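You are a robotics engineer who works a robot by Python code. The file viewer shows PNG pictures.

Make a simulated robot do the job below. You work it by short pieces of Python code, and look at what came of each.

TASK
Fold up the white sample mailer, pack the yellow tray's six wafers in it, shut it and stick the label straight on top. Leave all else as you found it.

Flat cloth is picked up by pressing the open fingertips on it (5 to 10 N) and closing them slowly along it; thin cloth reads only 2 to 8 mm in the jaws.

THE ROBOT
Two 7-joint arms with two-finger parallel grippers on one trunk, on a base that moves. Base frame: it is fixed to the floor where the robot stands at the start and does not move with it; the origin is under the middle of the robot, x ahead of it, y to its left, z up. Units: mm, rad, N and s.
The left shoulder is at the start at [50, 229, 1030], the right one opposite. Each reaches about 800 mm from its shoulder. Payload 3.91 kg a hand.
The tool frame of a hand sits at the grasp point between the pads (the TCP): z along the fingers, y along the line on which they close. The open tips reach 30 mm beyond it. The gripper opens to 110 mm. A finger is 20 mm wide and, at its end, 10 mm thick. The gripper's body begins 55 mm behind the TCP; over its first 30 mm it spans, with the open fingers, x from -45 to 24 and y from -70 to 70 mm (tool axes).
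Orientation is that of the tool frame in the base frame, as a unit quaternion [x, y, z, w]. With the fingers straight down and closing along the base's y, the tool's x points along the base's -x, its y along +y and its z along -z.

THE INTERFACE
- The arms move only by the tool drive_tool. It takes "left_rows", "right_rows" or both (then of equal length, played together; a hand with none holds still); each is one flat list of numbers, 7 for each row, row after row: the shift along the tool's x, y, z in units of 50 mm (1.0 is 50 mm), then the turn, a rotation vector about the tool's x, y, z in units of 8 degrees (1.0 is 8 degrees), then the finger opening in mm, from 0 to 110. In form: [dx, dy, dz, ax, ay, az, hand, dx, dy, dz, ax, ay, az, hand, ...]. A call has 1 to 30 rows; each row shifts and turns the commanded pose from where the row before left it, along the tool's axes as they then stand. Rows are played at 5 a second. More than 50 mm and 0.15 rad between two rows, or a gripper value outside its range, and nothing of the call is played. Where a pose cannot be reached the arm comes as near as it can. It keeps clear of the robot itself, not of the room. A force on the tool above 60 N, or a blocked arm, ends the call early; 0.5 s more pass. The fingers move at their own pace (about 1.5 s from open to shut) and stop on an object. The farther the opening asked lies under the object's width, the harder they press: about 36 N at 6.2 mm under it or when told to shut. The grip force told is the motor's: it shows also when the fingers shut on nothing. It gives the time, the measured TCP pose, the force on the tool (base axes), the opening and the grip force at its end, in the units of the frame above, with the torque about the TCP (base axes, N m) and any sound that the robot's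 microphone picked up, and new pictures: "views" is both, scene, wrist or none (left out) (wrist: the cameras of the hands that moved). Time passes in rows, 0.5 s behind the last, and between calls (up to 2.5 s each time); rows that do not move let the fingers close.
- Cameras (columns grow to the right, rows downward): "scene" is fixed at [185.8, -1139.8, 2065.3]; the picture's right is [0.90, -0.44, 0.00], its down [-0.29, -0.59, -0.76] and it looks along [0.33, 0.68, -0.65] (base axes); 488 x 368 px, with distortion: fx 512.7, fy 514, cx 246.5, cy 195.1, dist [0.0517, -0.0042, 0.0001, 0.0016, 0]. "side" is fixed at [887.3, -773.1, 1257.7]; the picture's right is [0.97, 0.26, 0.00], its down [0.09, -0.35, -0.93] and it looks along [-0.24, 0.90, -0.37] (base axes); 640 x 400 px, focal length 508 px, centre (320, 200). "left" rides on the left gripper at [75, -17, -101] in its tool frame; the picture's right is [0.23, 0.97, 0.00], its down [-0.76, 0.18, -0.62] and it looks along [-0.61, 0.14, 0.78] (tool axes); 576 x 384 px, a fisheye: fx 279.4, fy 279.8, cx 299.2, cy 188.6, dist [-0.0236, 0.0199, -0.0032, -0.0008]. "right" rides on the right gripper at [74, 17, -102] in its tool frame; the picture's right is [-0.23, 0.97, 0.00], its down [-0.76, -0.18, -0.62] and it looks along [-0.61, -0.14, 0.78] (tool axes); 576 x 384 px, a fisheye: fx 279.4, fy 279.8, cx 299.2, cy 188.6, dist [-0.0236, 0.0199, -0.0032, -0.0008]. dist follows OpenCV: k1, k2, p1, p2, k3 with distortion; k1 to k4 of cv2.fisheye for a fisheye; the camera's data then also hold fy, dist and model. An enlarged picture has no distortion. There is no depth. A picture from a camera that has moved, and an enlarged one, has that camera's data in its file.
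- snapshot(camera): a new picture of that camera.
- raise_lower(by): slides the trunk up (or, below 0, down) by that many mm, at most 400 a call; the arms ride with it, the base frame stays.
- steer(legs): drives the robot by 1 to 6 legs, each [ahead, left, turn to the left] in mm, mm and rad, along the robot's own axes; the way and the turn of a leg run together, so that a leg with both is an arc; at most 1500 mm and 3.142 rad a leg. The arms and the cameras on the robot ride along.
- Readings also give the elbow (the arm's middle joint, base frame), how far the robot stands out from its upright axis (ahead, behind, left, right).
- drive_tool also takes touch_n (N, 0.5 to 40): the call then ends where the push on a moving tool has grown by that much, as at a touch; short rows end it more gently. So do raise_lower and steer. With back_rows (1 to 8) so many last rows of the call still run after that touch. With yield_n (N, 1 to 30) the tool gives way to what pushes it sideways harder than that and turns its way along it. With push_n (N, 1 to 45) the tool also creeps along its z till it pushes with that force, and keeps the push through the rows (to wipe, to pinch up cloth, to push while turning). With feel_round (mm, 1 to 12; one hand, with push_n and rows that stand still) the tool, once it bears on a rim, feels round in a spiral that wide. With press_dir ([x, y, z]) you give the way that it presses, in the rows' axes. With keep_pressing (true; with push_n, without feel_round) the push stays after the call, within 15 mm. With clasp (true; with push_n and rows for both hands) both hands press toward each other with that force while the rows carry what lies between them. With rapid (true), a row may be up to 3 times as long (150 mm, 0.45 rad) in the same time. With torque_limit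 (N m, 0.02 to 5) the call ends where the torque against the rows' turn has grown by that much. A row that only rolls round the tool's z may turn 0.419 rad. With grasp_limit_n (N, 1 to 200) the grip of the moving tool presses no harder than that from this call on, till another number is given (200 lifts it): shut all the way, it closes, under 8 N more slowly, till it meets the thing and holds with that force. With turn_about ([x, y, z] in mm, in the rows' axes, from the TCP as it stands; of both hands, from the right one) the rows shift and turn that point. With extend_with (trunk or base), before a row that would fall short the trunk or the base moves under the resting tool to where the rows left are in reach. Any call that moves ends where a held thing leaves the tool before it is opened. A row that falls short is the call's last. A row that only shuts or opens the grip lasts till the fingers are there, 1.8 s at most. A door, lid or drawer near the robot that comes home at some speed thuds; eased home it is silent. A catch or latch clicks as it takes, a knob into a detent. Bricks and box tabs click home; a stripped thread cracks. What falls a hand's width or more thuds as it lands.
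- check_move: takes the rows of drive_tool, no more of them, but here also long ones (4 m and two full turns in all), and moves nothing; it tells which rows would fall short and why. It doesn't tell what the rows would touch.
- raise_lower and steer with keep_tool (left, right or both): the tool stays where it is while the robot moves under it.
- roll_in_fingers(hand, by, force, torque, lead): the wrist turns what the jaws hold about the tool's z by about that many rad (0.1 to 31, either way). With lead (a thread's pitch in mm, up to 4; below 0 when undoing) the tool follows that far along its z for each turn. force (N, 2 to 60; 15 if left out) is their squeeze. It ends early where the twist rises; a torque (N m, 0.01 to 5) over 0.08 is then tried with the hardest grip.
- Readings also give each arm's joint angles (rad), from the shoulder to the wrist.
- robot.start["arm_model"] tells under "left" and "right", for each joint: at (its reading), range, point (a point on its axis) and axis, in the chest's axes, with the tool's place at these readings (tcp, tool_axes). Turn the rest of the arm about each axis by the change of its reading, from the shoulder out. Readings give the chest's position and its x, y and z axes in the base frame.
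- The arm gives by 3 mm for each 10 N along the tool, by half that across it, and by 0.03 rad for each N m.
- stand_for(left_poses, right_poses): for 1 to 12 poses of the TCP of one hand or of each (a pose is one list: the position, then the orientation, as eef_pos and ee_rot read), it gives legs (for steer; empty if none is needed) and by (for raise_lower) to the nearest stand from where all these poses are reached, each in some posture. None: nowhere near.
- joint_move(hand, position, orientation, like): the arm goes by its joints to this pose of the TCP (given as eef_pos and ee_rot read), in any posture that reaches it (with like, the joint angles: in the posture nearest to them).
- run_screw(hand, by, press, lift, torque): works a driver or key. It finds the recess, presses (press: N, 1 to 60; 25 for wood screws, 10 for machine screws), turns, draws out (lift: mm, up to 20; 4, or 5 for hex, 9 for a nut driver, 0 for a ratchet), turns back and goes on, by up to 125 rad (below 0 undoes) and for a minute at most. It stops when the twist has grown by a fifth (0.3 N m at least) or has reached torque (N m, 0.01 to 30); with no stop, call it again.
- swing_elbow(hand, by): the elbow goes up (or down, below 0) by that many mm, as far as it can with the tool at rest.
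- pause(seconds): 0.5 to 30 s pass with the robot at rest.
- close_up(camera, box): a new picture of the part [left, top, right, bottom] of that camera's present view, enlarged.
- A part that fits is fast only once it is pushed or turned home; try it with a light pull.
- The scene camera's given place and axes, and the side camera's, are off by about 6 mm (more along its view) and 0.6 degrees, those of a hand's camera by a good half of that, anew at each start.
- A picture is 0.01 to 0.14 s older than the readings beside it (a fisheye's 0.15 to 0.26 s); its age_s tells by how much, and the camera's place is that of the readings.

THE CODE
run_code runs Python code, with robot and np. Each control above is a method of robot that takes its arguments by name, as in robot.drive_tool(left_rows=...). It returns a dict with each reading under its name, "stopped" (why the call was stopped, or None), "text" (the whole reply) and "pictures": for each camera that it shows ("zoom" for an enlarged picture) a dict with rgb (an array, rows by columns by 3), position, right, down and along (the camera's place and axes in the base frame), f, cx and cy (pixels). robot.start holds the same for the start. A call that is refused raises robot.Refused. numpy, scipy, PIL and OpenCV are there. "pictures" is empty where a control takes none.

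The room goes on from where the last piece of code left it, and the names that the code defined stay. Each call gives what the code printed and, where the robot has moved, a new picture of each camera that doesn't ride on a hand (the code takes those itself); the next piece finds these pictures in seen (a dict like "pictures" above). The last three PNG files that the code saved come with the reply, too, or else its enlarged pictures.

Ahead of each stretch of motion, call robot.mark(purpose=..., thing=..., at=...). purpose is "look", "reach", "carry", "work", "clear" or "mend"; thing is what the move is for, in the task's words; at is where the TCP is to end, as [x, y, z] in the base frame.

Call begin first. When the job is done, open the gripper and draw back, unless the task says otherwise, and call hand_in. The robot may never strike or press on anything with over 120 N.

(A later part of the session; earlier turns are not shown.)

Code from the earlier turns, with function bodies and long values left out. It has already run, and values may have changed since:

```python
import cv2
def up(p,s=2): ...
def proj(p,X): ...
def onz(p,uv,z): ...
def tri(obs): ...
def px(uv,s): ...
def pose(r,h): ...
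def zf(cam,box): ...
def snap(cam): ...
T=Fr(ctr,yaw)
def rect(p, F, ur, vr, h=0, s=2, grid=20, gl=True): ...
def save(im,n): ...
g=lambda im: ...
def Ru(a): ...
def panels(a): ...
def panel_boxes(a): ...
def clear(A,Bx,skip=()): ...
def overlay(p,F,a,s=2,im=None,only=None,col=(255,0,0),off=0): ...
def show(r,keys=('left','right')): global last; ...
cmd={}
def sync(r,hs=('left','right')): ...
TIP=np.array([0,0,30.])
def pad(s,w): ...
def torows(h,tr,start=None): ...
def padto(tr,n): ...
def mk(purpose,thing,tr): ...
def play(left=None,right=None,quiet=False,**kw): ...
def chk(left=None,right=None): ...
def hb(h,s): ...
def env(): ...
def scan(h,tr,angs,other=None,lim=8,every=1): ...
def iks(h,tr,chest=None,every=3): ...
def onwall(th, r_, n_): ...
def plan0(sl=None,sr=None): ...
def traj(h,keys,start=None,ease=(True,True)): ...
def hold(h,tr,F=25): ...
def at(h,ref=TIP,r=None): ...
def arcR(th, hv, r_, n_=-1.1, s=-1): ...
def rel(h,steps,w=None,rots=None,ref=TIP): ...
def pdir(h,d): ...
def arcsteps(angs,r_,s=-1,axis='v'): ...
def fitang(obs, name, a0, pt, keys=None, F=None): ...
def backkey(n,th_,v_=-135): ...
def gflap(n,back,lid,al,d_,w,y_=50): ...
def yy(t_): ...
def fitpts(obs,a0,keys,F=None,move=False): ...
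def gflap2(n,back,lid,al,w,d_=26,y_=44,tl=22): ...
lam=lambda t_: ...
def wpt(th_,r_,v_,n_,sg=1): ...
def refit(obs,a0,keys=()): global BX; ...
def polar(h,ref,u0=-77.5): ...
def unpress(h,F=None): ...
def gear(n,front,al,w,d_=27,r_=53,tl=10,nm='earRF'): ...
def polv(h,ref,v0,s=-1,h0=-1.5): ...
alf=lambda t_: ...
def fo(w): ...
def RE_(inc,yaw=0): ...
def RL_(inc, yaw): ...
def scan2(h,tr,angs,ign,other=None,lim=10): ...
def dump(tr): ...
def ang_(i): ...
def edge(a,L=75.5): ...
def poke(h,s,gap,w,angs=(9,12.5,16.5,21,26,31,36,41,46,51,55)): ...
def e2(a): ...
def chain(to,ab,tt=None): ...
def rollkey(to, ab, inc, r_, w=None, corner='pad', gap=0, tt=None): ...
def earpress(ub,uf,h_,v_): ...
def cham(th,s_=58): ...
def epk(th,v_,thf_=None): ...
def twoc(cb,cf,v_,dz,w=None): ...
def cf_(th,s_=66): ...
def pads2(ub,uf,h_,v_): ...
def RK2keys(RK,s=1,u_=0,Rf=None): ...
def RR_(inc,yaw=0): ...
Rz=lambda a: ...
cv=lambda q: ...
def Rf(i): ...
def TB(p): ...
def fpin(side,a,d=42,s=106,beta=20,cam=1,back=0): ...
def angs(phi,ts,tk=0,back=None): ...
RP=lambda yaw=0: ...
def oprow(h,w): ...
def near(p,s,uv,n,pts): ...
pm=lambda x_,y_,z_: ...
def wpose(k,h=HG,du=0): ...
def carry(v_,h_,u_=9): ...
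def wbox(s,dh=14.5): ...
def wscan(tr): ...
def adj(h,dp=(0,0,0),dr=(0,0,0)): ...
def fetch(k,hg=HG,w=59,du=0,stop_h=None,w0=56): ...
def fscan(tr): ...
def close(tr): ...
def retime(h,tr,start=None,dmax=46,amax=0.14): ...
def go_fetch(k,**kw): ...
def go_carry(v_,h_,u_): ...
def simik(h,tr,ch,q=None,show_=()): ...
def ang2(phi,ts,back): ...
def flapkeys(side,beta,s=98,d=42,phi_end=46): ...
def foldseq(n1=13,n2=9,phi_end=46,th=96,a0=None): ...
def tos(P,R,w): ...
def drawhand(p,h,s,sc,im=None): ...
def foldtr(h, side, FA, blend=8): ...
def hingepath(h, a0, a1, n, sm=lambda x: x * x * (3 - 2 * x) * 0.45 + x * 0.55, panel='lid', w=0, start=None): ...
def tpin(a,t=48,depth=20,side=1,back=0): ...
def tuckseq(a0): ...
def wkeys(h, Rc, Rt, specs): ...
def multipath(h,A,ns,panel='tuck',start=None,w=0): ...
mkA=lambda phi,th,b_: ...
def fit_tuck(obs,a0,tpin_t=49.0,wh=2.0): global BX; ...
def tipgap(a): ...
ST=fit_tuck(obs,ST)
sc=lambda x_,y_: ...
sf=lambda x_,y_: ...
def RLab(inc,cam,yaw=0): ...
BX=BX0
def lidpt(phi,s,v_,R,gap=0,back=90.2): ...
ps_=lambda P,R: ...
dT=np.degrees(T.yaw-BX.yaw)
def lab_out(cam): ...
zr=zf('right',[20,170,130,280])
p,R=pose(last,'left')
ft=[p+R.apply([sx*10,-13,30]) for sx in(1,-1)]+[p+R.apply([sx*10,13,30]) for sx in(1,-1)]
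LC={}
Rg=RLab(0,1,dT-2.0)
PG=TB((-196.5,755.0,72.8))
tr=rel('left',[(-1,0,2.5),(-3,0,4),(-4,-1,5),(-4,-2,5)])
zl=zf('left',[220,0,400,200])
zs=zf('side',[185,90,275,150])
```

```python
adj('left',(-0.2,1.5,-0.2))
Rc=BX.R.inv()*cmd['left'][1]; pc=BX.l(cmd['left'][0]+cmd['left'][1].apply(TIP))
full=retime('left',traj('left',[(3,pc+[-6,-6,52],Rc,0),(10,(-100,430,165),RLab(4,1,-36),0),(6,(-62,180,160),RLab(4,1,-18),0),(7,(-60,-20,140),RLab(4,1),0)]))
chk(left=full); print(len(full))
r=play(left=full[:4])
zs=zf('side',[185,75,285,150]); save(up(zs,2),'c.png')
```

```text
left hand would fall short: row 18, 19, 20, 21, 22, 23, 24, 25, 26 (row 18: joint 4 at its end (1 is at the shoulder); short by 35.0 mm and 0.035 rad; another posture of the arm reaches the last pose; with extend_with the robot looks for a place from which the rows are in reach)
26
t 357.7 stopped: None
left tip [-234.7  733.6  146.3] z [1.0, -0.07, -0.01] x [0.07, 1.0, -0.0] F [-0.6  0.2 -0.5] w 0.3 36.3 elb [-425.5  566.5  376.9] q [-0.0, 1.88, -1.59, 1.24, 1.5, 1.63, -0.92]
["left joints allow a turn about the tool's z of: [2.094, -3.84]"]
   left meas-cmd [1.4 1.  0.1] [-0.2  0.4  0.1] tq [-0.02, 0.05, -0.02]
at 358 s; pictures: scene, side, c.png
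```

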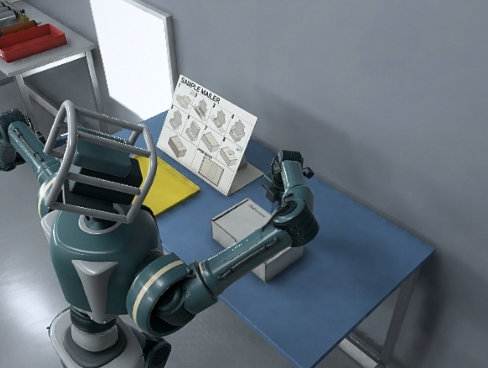

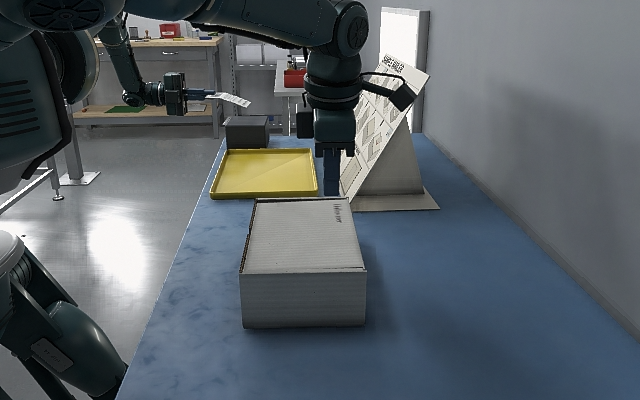

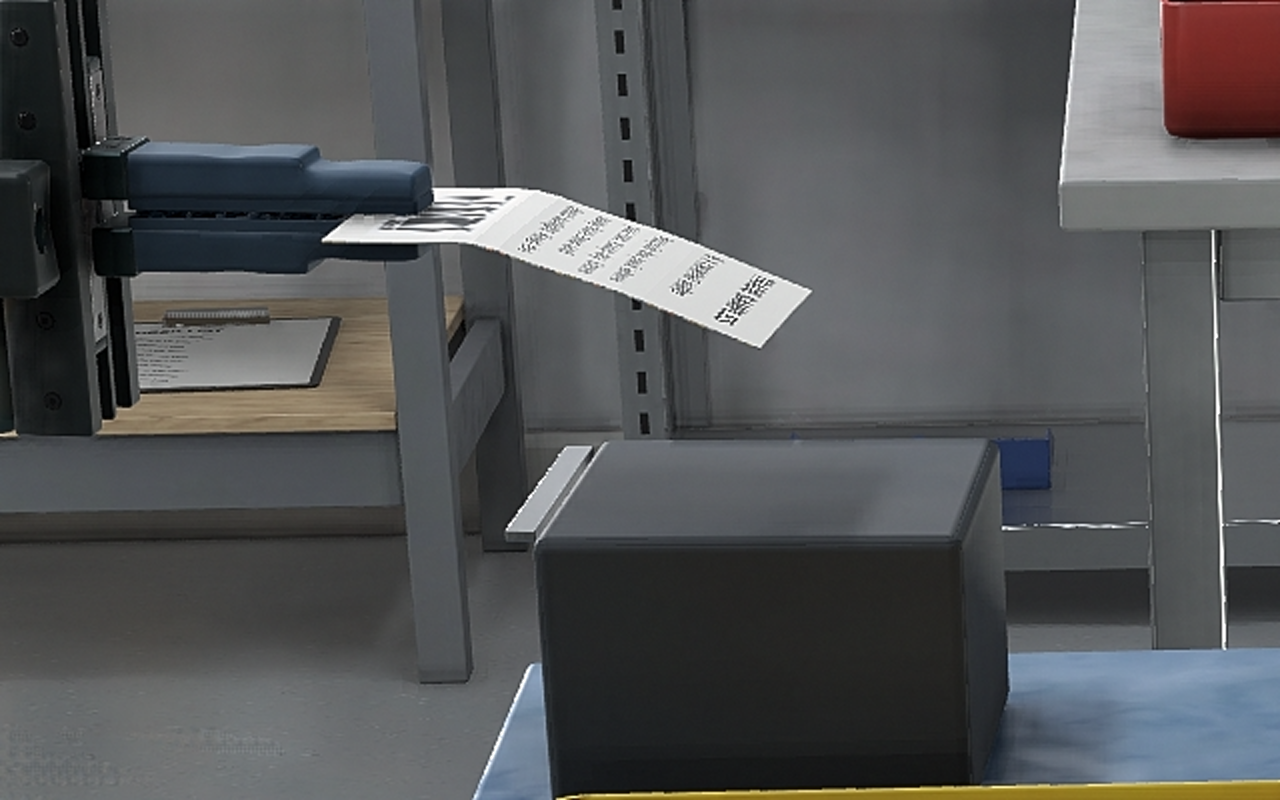

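```python
zc_=zf('scene',[190,150,250,200])
def cardimg(p,vr,lr,s=6):
    V,L=np.meshgrid(np.arange(vr[1],vr[0],-1/s),np.arange(lr[1],lr[0],-1/s)); a=np.arctan(0.55)
    X=T.w(np.c_[(100+L*np.sin(a)).ravel(),V.ravel(),(L*np.cos(a)).ravel()]); uv=proj(p,X).reshape(V.shape+(2,)).astype(np.float32); return cv2.remap(p['rgb'],uv[...,0],uv[...,1],cv2.INTER_CUBIC)
save(cardimg(zc_,(250,420),(-5,120)),'a.png')
pc=BX.l(cmd['left'][0]+cmd['left'][1].apply(TIP))
for ym,um,hh in ((-45,-25,135),(-55,-20,135),(-40,-20,125)):
    t2=retime('left',traj('left',[(10,(-95,430,145),RLab(5,1,ym),0),(6,(um,190,hh),RLab(6,1,ym),0),(9,(-42,-20,124),RLab(8,1),0)],ease=(False,True)))
    t3=traj('left',[(3,(-40,-20,90),RLab(8,1),0),(2,(-66,-20,94),RLab(8,1),20)],start=t2[-1])
    print(ym,um,hh,len(t2),end=' '); chk(left=t2+t3)
```

```text
-45 -25 135 25 every row is in reach
-55 -20 135 25 every row is in reach
-40 -20 125 25 every row is in reach
at 358 s; pictures: scene, side, a.png
```

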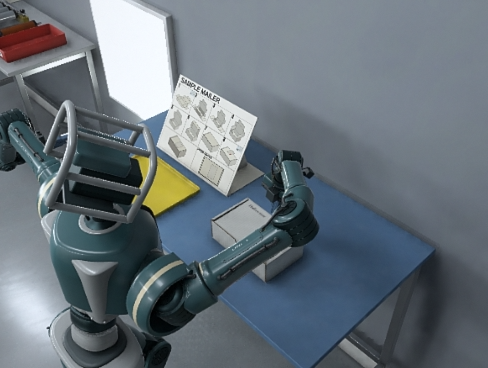

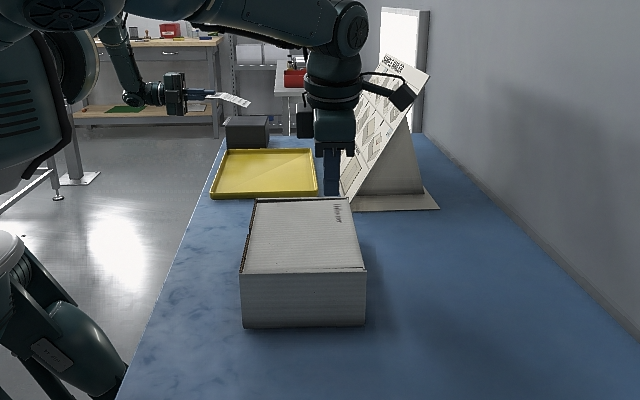

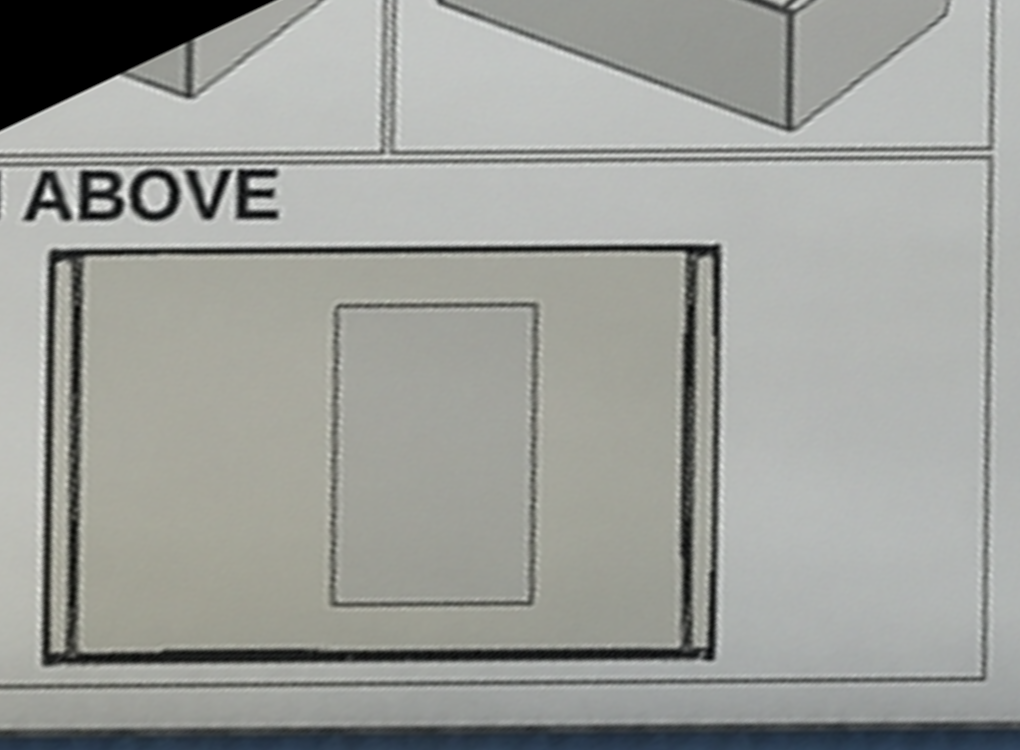

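```python
t2=retime('left',traj('left',[(10,(-95,430,146),RLab(3,1,-45),0),(6,(-22,190,138),RLab(3,1,-45),0),(10,(-36,-20,128),RLab(3,1),0)]))
t3=traj('left',[(3,(-40,-20,90),RLab(8,1),0),(2,(-66,-20,94),RLab(8,1),20)],start=t2[-1])
scan('left',t2,ST,lim=25); torows('left',t2); res=chk(left=t2); chk(left=t2+t3)
E,Q,Wr,El=simik('left',t2+t3,np.array(last['chest position']),show_=(5,10,15,20,25,28,30)); print(E.max())
```

```text
19 [(18.9, 'body', 'front'), (19.3, 'body', 'outL'), (19.7, 'body', 'earLF'), (23.4, 'body', 'topL')]
20 [(19.0, 'body', 'front'), (20.6, 'body', 'earLF'), (21.7, 'body', 'outL')]
every row is in reach
every row is in reach
  5 [-0.04, 1.99, -1.25, 1.56, 1.1, 1.49, -1.07] 0.0 elbow [-414.2  554.5  408.4] wrist [-328.3  690.6  154.4]
  10 [-0.09, 1.93, -0.77, 1.91, 0.91, 1.02, -1.11] 0.0 elbow [-402.   558.8  393.4] wrist [-215.6  553.3  157.6]
  15 [0.21, 1.21, -0.61, 2.18, 0.65, 0.04, -1.16] 0.0 elbow [-383.4  549.4  186.8] wrist [-161.2  350.2  150.1]
  20 [-0.05, 0.16, -0.58, 2.3, -0.27, -0.69, -1.24] 0.0 elbow [-425.5  303.2   -7.7] wrist [-219.7  145.   143.9]
  25 [-0.23, -0.37, -0.79, 1.99, -1.33, -0.73, -0.83] 0.0 elbow [-477.9  137.9   20.9] wrist [-247.   -13.5  140.1]
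  28 [-0.26, -0.36, -0.77, 1.95, -1.3, -0.74, -0.82] 0.0 elbow [-487.3  140.8   21.5] wrist [-249.2  -13.4  121.2]
  30 [-0.33, -0.33, -0.83, 2.01, -1.36, -0.76, -0.8] 0.0 elbow [-508.   148.    23.8] wrist [-275.2  -12.9  125.2]
0.006966544829369758
at 358 s; pictures: scene, side
```

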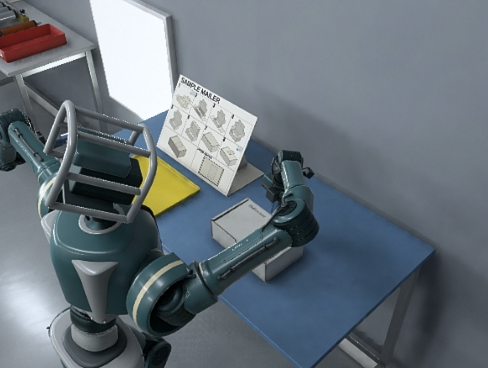

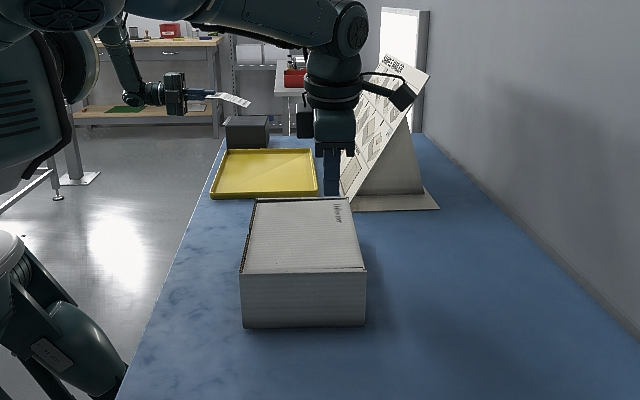

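```python
def reach_ok(**trs):
    import io,contextlib; b=io.StringIO()
    with contextlib.redirect_stdout(b): chk(**trs)
    print(b.getvalue().strip()); return 'every row is in reach' in b.getvalue()
robot.mark(purpose='carry',thing='label',at=[round(float(v_)) for v_ in t3[2][0]])
r=play(left=t2[:17])
if not r['stopped'] and reach_ok(left=t2[17:]+t3):
    r=play(left=t2[17:])
pr=snap('right'); pl=snap('left'); z4=zf('side',[200,150,400,340])
save(up(pr,2),'a.png'); save(up(z4,2),'b.png'); save(up(pl,2),'c.png')
```

```text
t 361.6 stopped: None
left tip [-22.6 163.2 137.9] z [0.76, -0.65, -0.05] x [0.65, 0.76, -0.0] F [0.  0.4 0.2] w 0.2 36.0 elb [-389.5  515.3  124.7] q [0.09, 0.99, -0.46, 2.26, 0.42, -0.2, -1.08]
["left joints allow a turn about the tool's z of: [3.491, -4.538]"]
   left meas-cmd [-0.3  1.6  1. ] [-0.1  0.   0.2] tq [-0.0, -0.01, -0.02]
every row is in reach
t 364.7 stopped: None
left tip [-34.  -19.  128.5] z [1.0, -0.0, -0.06] x [0.0, 1.0, -0.01] F [-0.7 -0.3 -0.4] w 0.1 36.7 elb [-336.8  239.7    3.1] q [0.26, -0.02, -1.11, 1.99, -1.07, -1.3, -0.58]
["left joints allow a turn about the tool's z of: [3.316, 0.0]"]
   left meas-cmd [2.  1.  0.6] [-0.3  0.2 -0.1] tq [-0.01, 0.02, 0.0]
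at 365 s; pictures: scene, side, a.png, b.png, c.png
```

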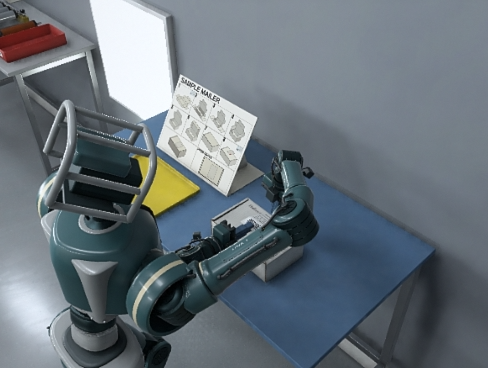

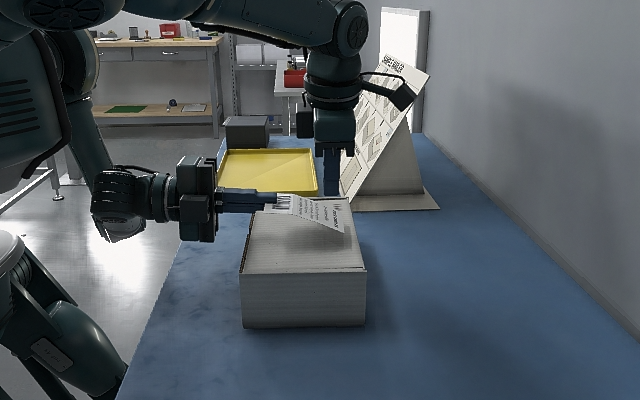

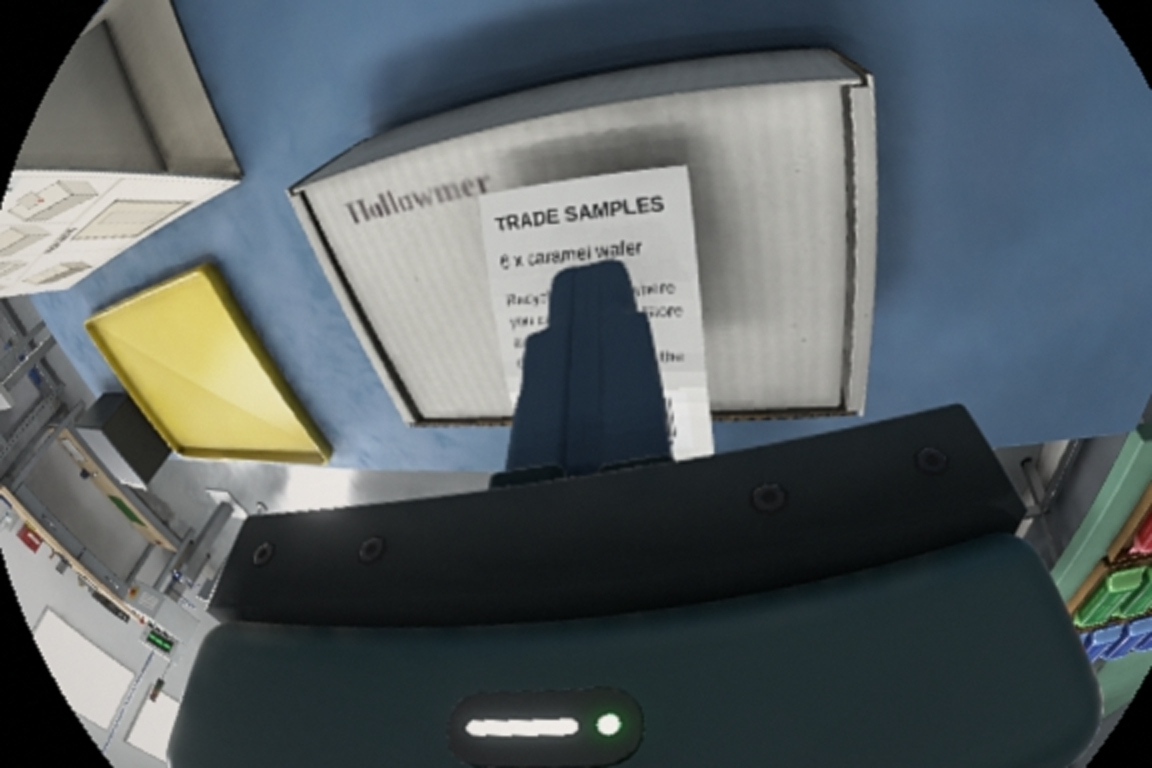

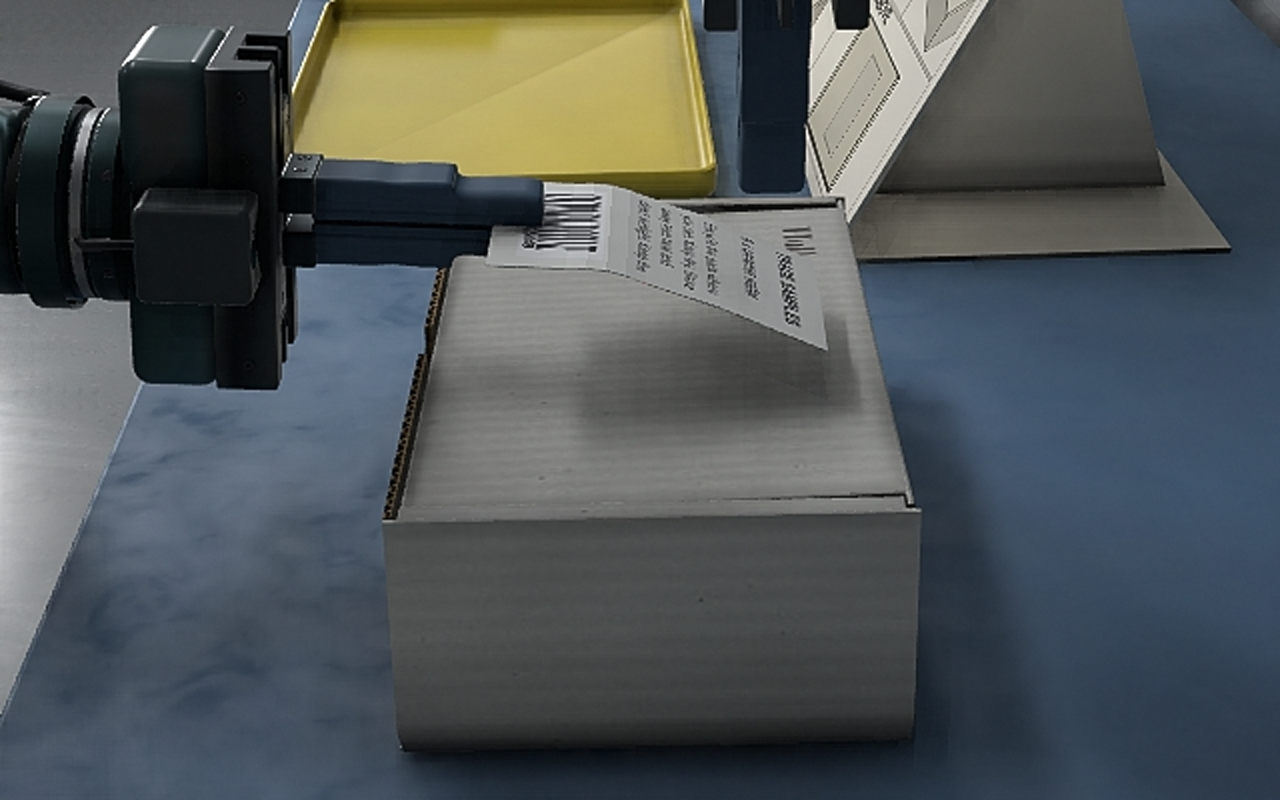

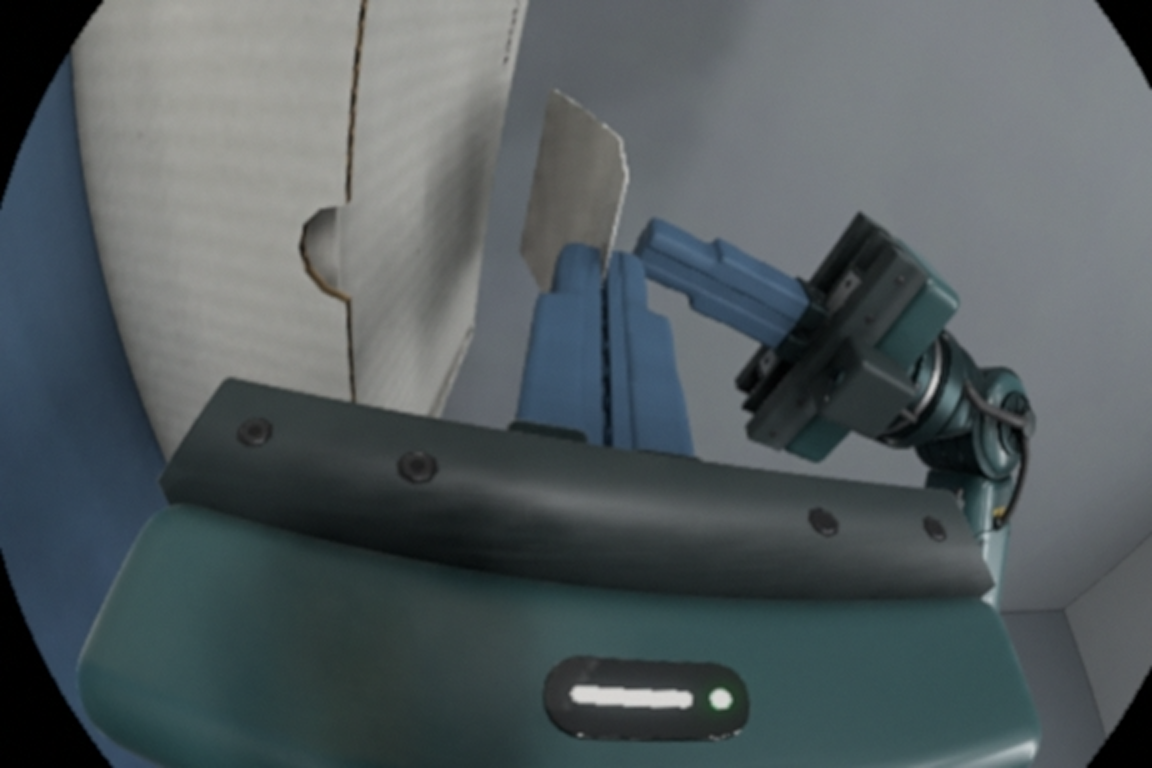

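```python
zr=zf('right',[130,10,450,240]); print(zr['rgb'].shape)
save(np.hstack([rect(zr,BX,(-100,100),(-140,140),h=78.5,s=3.2,grid=20)]),'a.png')
zr2=zf('right',[220,60,380,230]); save(up(zr2,2),'b.png')
z5=zf('side',[255,185,365,245]); save(up(z5,2),'c.png')
```

```text
(576, 576, 3)
at 365 s; pictures: a.png, b.png, c.png
```

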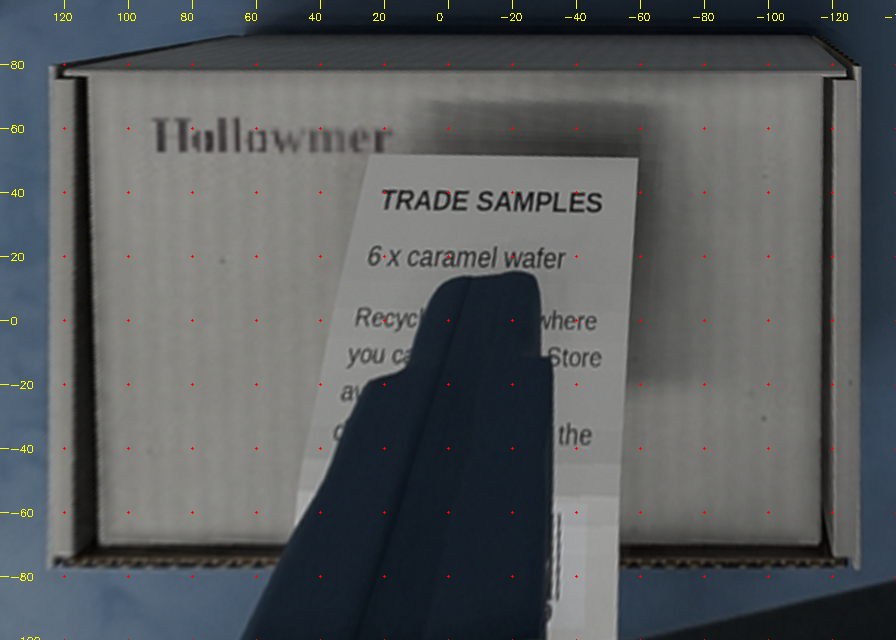

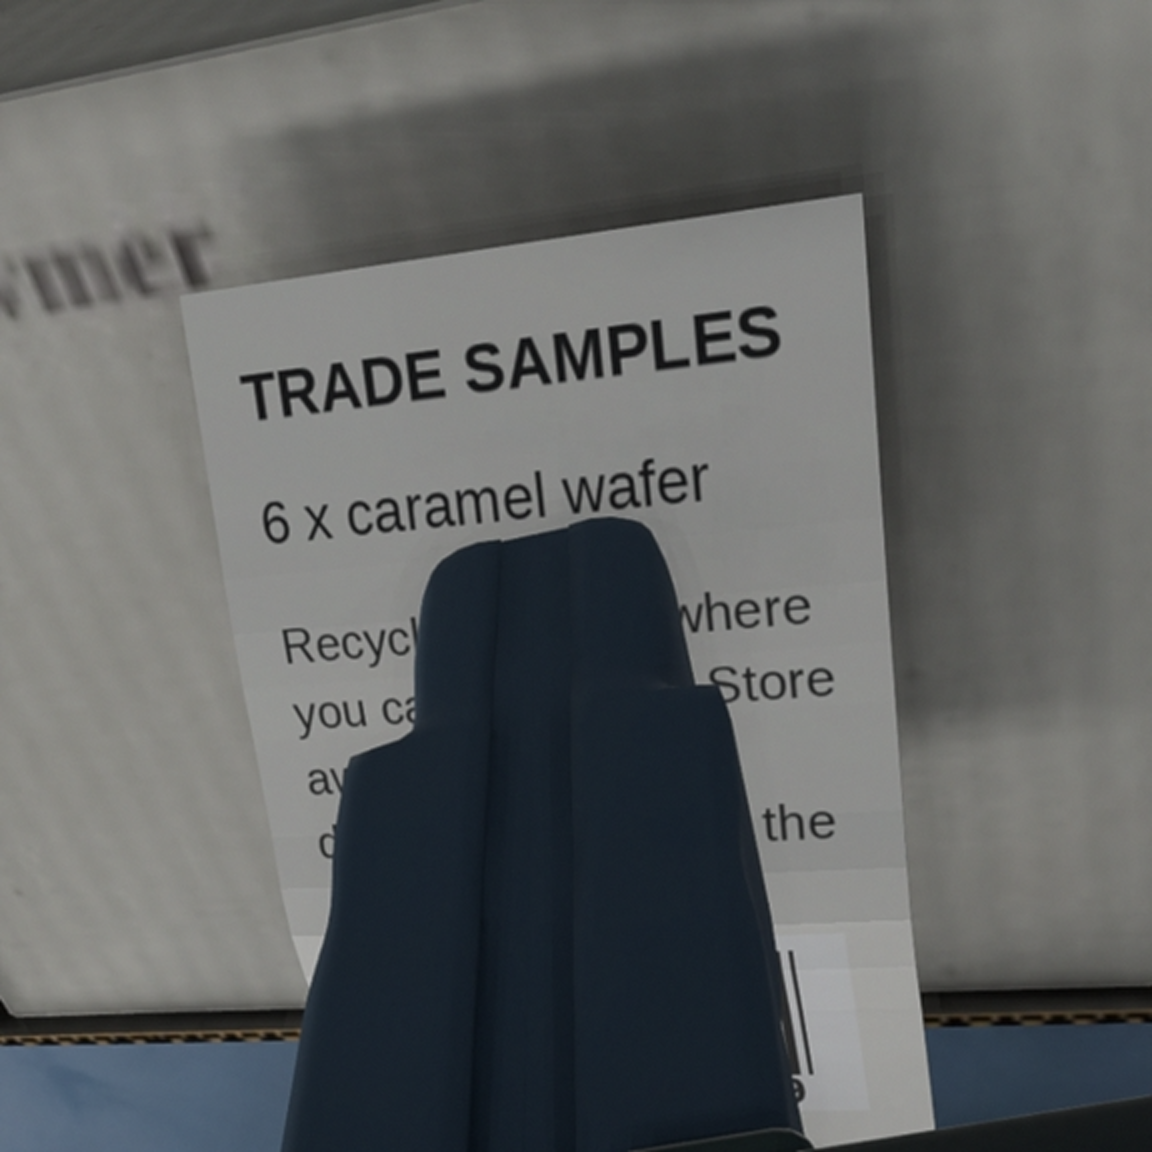

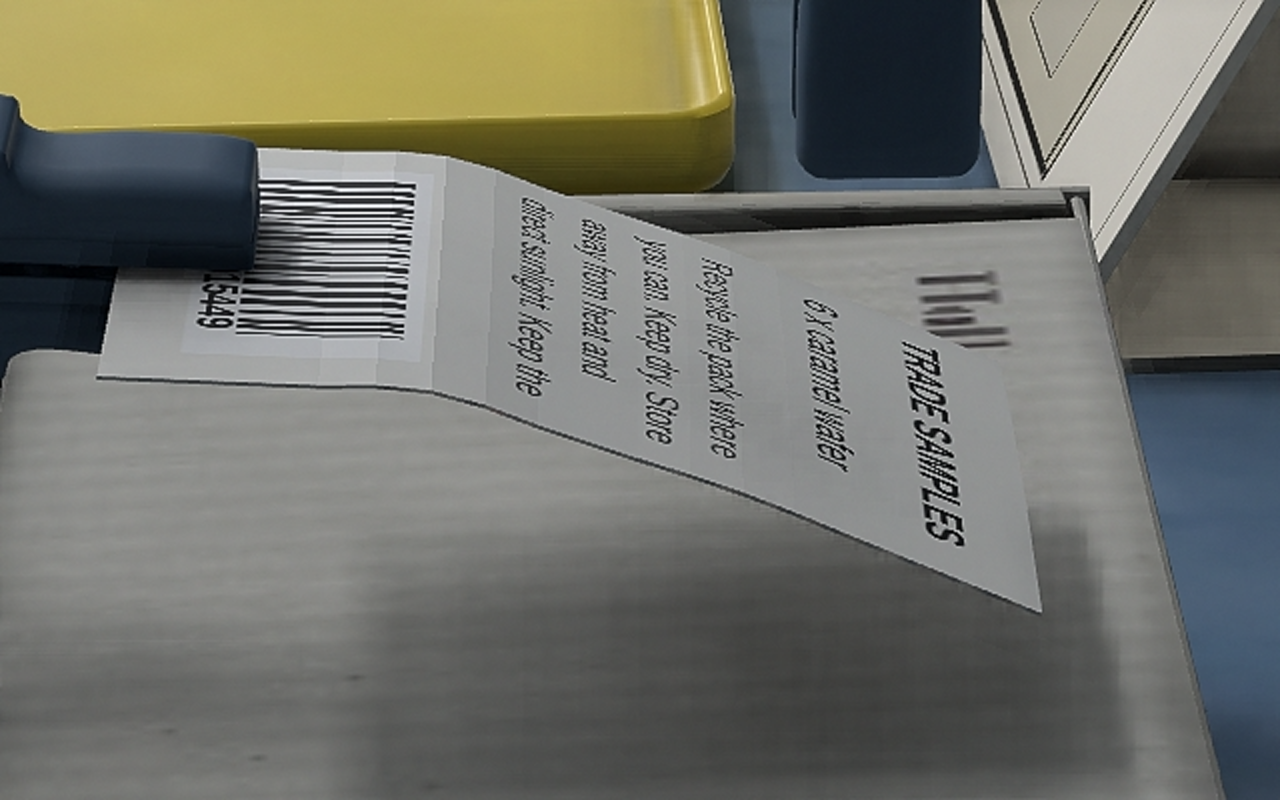

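```python
for nm,a_,b_ in (('FR',(862,193),(1041,612)),('FL',(180,296),(1003,370)),('hingeR',(910,920),(433,391))):
    X,e=tri([(zr2,px(a_,2)),(z5,px(b_,2))]); print(nm,BX.l(X),e)
print('NR',BX.l(onz(z5,px((97,377),2),BX.o[2]+130)))
for nm,a_,b_ in (('FL',(555,90),(180,296)),('FR',(520,253),(862,193))):
    X,e=tri([(pl,px(a_,2)),(zr2,px(b_,2))]); print(nm,'left+right',BX.l(X),e)
print(BX.l(cmd['left'][0]+cmd['left'][1].apply(TIP)),at('left'))
```

```text
FR [ 56.7 -61.6  98.7] [0.6, 0.6]
FL [57.6 14.4 97. ] [0.1, 0.1]
hingeR [-13.1 -60.5 127.4] [0.3, 0.3]
NR [[-51.2 -60.3 130. ]]
FL left+right [58.2 14.5 98.4] [0.8, 0.8]
FR left+right [ 57.4 -60.9  98. ] [0.9, 0.9]
[-36. -20. 128.] [-34.  -19.  128.5]
at 365 s; pictures: none, as the robot has not moved
```

```python
adj('left',(1.5,0.8,0.5),(-0.2,0.1,0))
RL1=Ru(0.2)*RLab(3.4,1,0.45); RL2=Ru(0.2)*RLab(8,1,0.45)
trl=traj('left',[(3,(-33,-17.8,111),RL1,0),(5,(-37.3,-17.8,91),RL2,0)])
RV=RR_(90,0)*Rz(180); adj('right',(-1.5,0.5,0))
trr=traj('right',[(8,(40,-22,100),RV,30)])
scan('left',trl,dict(ST,lid=91.7),other=trr,lim=8)
if reach_ok(left=trl,right=trr):
    mk('carry','label',trl); r=play(left=trl,right=trr)
pr=snap('right'); zl=zf('left',[180,0,380,200]); z5=zf('side',[245,190,375,275])
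save(rect(zf('right',[100,0,480,260]),BX,(-90,100),(-140,140),h=78.5,s=3.2,grid=20),'a.png'); save(up(z5,2),'b.png'); save(g(up(zl,1.6)),'c.png')
```

```text
6 [(5.3, 'F-', 'front'), (7.7, 'F-', 'lid'), (7.9, 'f-', 'lid')]
7 [(4.1, 'F-', 'front'), (6.1, 'f-', 'lid'), (6.4, 'F-', 'lid')]
every row is in reach
t 366.7 stopped: None
left tip [-36.8 -16.9  89.8] z [0.99, 0.01, -0.14] x [-0.01, 1.0, 0.0] F [ 0.4 -0.2 -0.1] w 0.1 36.2 elb [-340.4  244.6    5.1] q [0.25, 0.01, -1.13, 1.96, -1.02, -1.34, -0.54]
right tip [ 40.1 -22.8  98.2] z [-0.0, 0.0, -1.0] x [1.0, -0.0, -0.0] F [0.  0.1 0.1] w 29.9 0.1 elb [-140.6 -235.1  414.1] q [1.98, 0.18, -2.17, 1.31, -1.01, 1.22, 0.92]
["left joints allow a turn about the tool's z of: [4.014, 0.0]", "right joints allow a turn about the tool's z of: [2.269, -4.014]"]
   left meas-cmd [ 0.6  0.9 -1.1] [-0.1  0.2 -0. ] tq [0.0, 0.01, 0.02]
   right meas-cmd [ 0.1 -0.8 -1.8] [ 0.   0.1 -0.2] tq [-0.03, -0.0, 0.03]
at 367 s; pictures: scene, side, a.png, b.png, c.png
```

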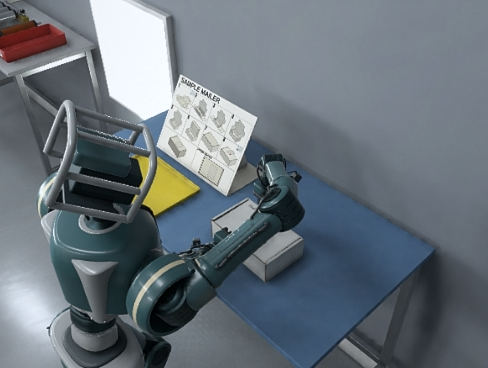

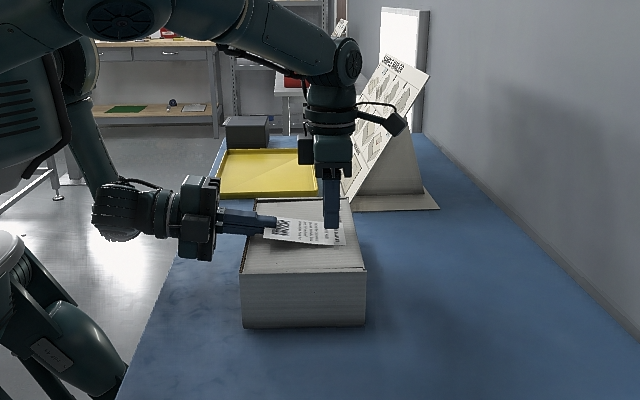

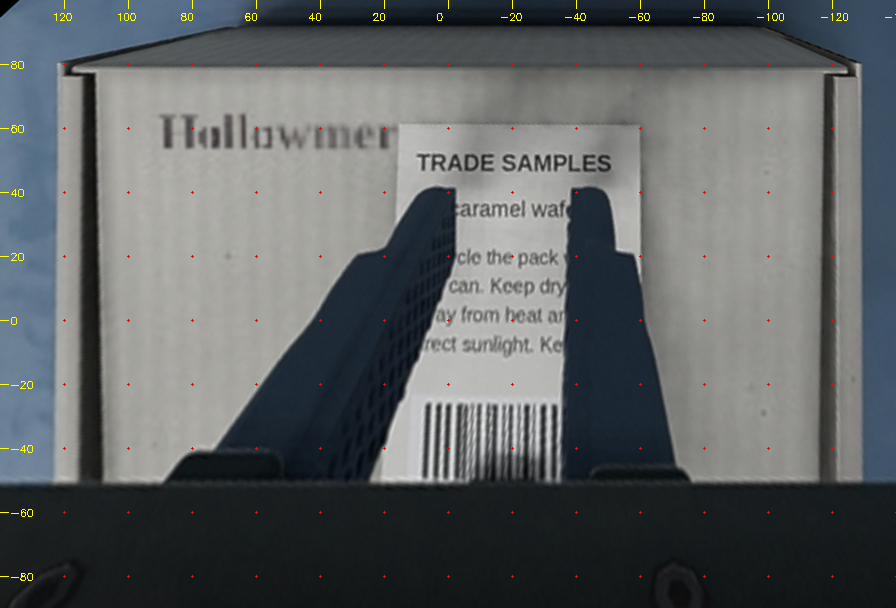

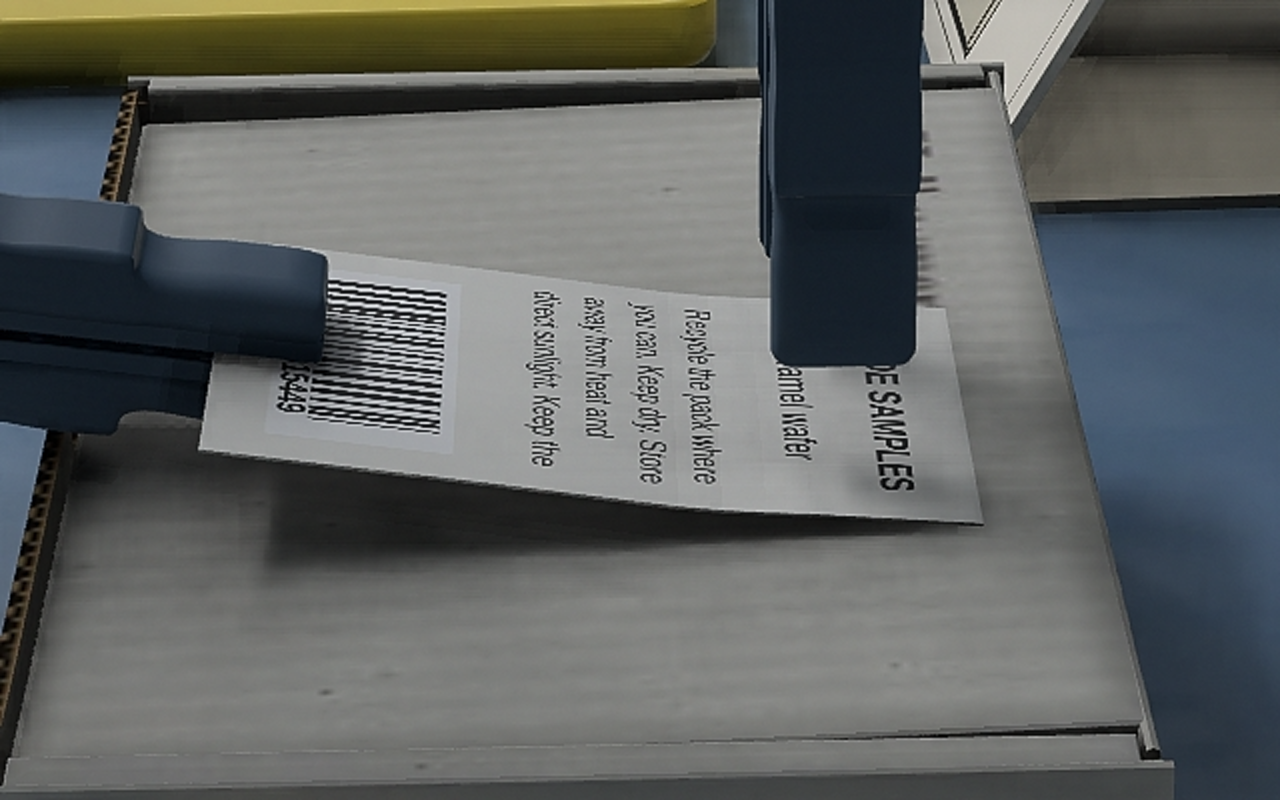

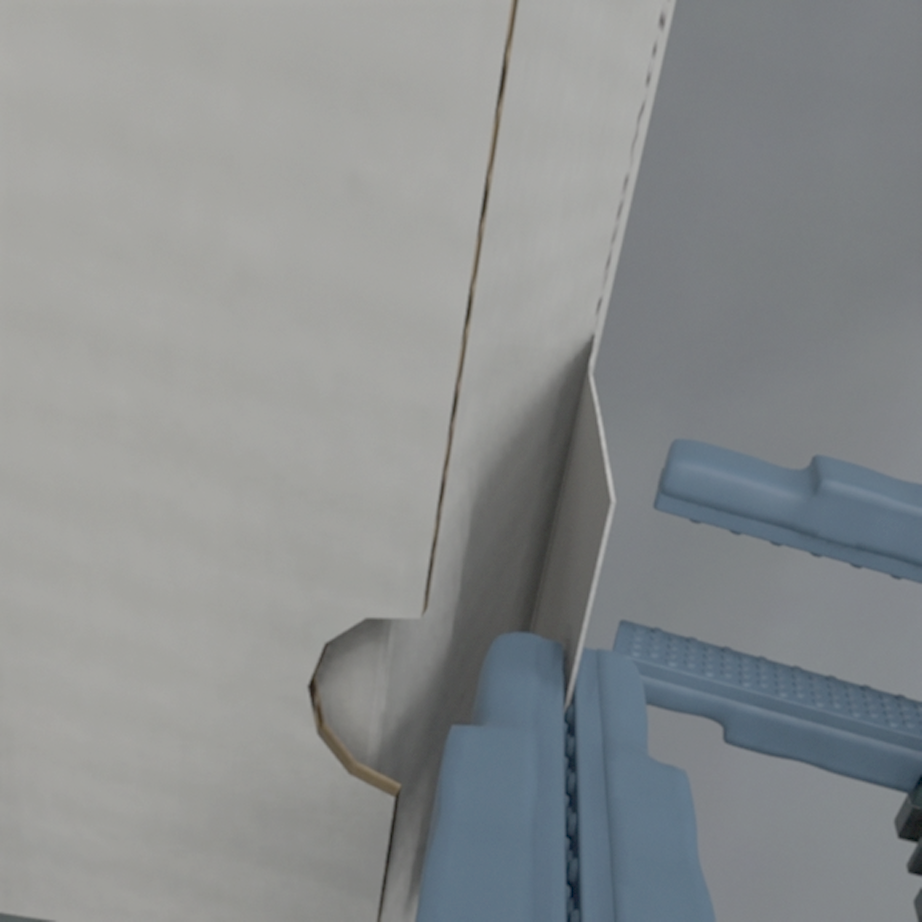

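```python
trr=traj('right',[(3,(41,-22,81),RV,30),(2,(41,-22,75),RV,30)]); trr+=[trr[-1]]*2
mk('work','label',trr); r=play(right=trr); show(r,('left',))
zl=zf('left',[240,40,360,170]); z5=zf('side',[245,190,375,275]); save(up(z5,2),'b.png'); save(g(up(zl,1.6)),'c.png')
```

```text
t 368.1 stopped: None
right tip [ 42.8 -22.5  77.2] z [0.0, 0.0, -1.0] x [1.0, -0.0, 0.0] F [-2.  -1.  10.8] w 29.9 0.1 elb [-136.4 -232.9  401.1] q [1.94, 0.17, -2.19, 1.3, -1.03, 1.18, 0.93]
["right joints allow a turn about the tool's z of: [2.269, -4.014]"]
   right meas-cmd [ 1.7 -0.6  2.2] [ 0.1 -0.2 -0.1] tq [-0.04, -0.08, -0.02]
t 368.1 stopped: None
left tip [-36.6 -17.   89.9] z [0.99, 0.01, -0.14] x [-0.01, 1.0, 0.0] F [ 2.2  0.5 -0.8] w 0.1 36.2 elb [-339.8  245.8    5.8] q [0.25, 0.01, -1.13, 1.95, -1.02, -1.34, -0.53]
["right joints allow a turn about the tool's z of: [2.269, -4.014]"]
at 368 s; pictures: scene, side, b.png, c.png
```

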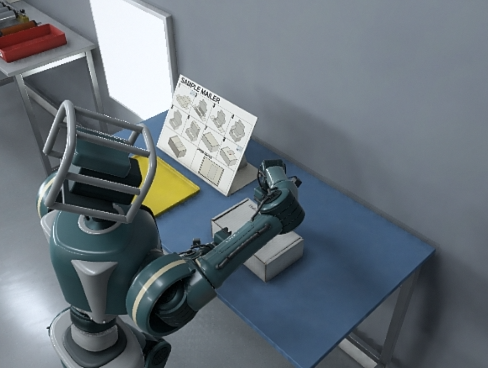

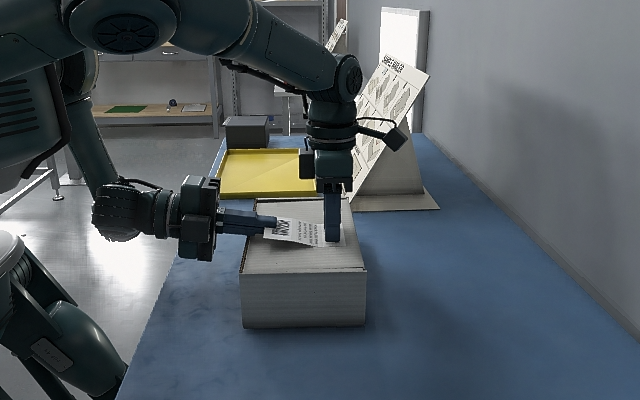

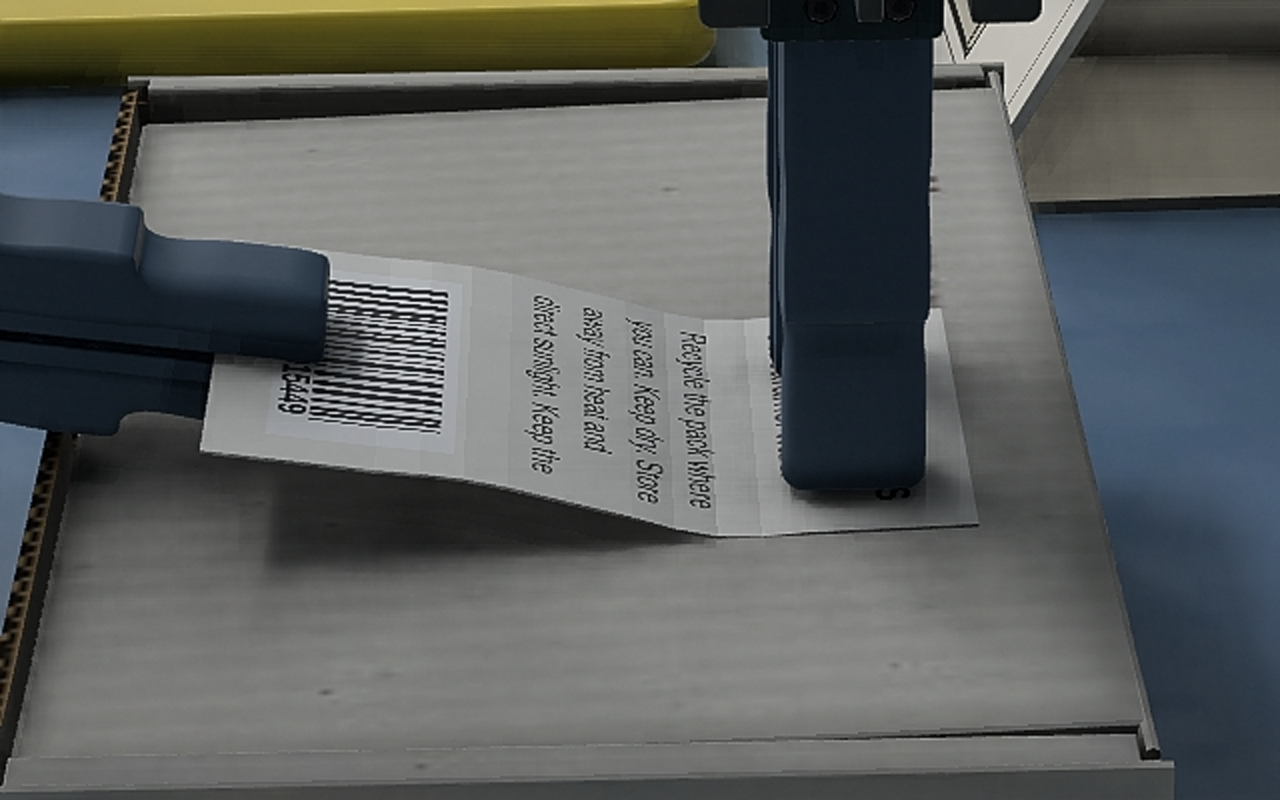

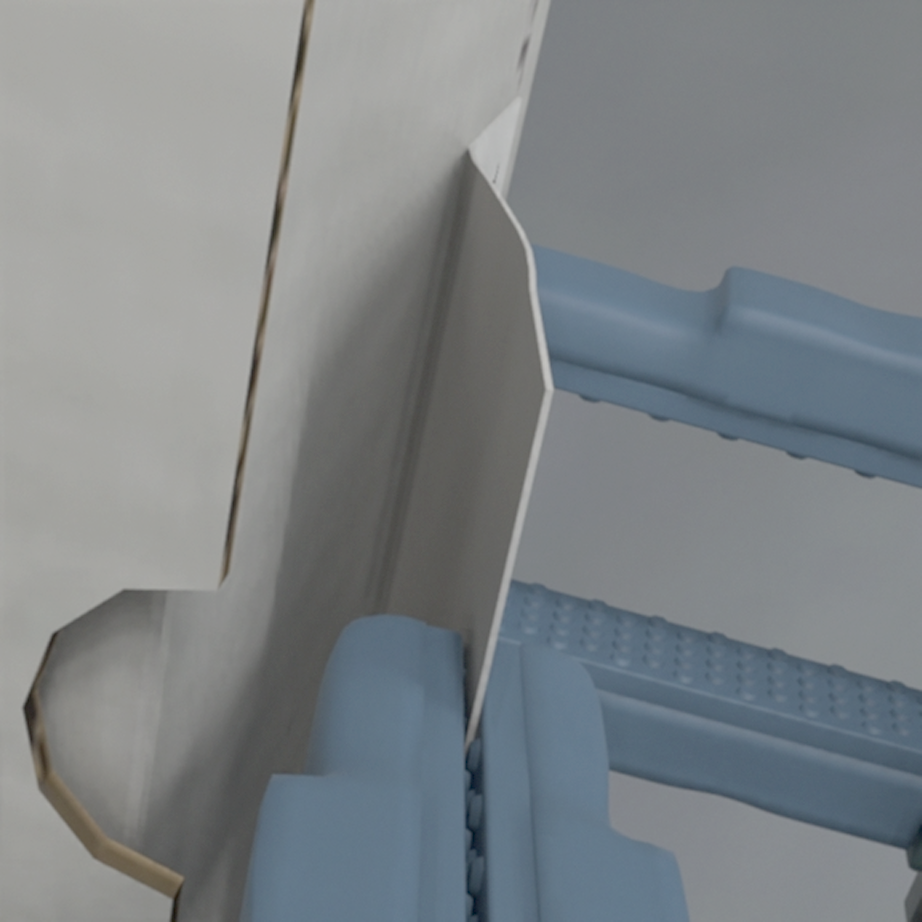

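```python
trr=traj('right',[(2,(39,-22,88),RV,30),(3,(2,-22,98),RV,30)])
mk('reach','label',trr); r=play(right=trr); show(r,('left',))
zl=zf('left',[240,40,360,170]); z5=zf('side',[245,190,375,275]); save(up(z5,2),'b.png'); save(g(up(zl,1.6)),'c.png')
```

```text
t 369.6 stopped: None
right tip [  4.1 -20.8  95.8] z [-0.0, 0.0, -1.0] x [1.0, -0.0, -0.0] F [0.6 0.2 1.2] w 29.9 0.1 elb [-148.6 -248.   425.9] q [2.03, 0.22, -2.18, 1.5, -1.04, 1.17, 1.04]
["right joints allow a turn about the tool's z of: [2.094, -4.014]"]
   right meas-cmd [ 2.1  1.2 -2.2] [ 0.   0.1 -0.1] tq [0.01, 0.01, 0.02]
t 369.6 stopped: None
left tip [-36.6 -16.9  89.9] z [0.99, 0.01, -0.14] x [-0.01, 1.0, 0.0] F [1.1 0.1 0.7] w 0.1 36.2 elb [-339.8  245.8    5.8] q [0.25, 0.01, -1.13, 1.96, -1.02, -1.34, -0.54]
["right joints allow a turn about the tool's z of: [2.094, -4.014]"]
at 370 s; pictures: scene, side, b.png, c.png
```

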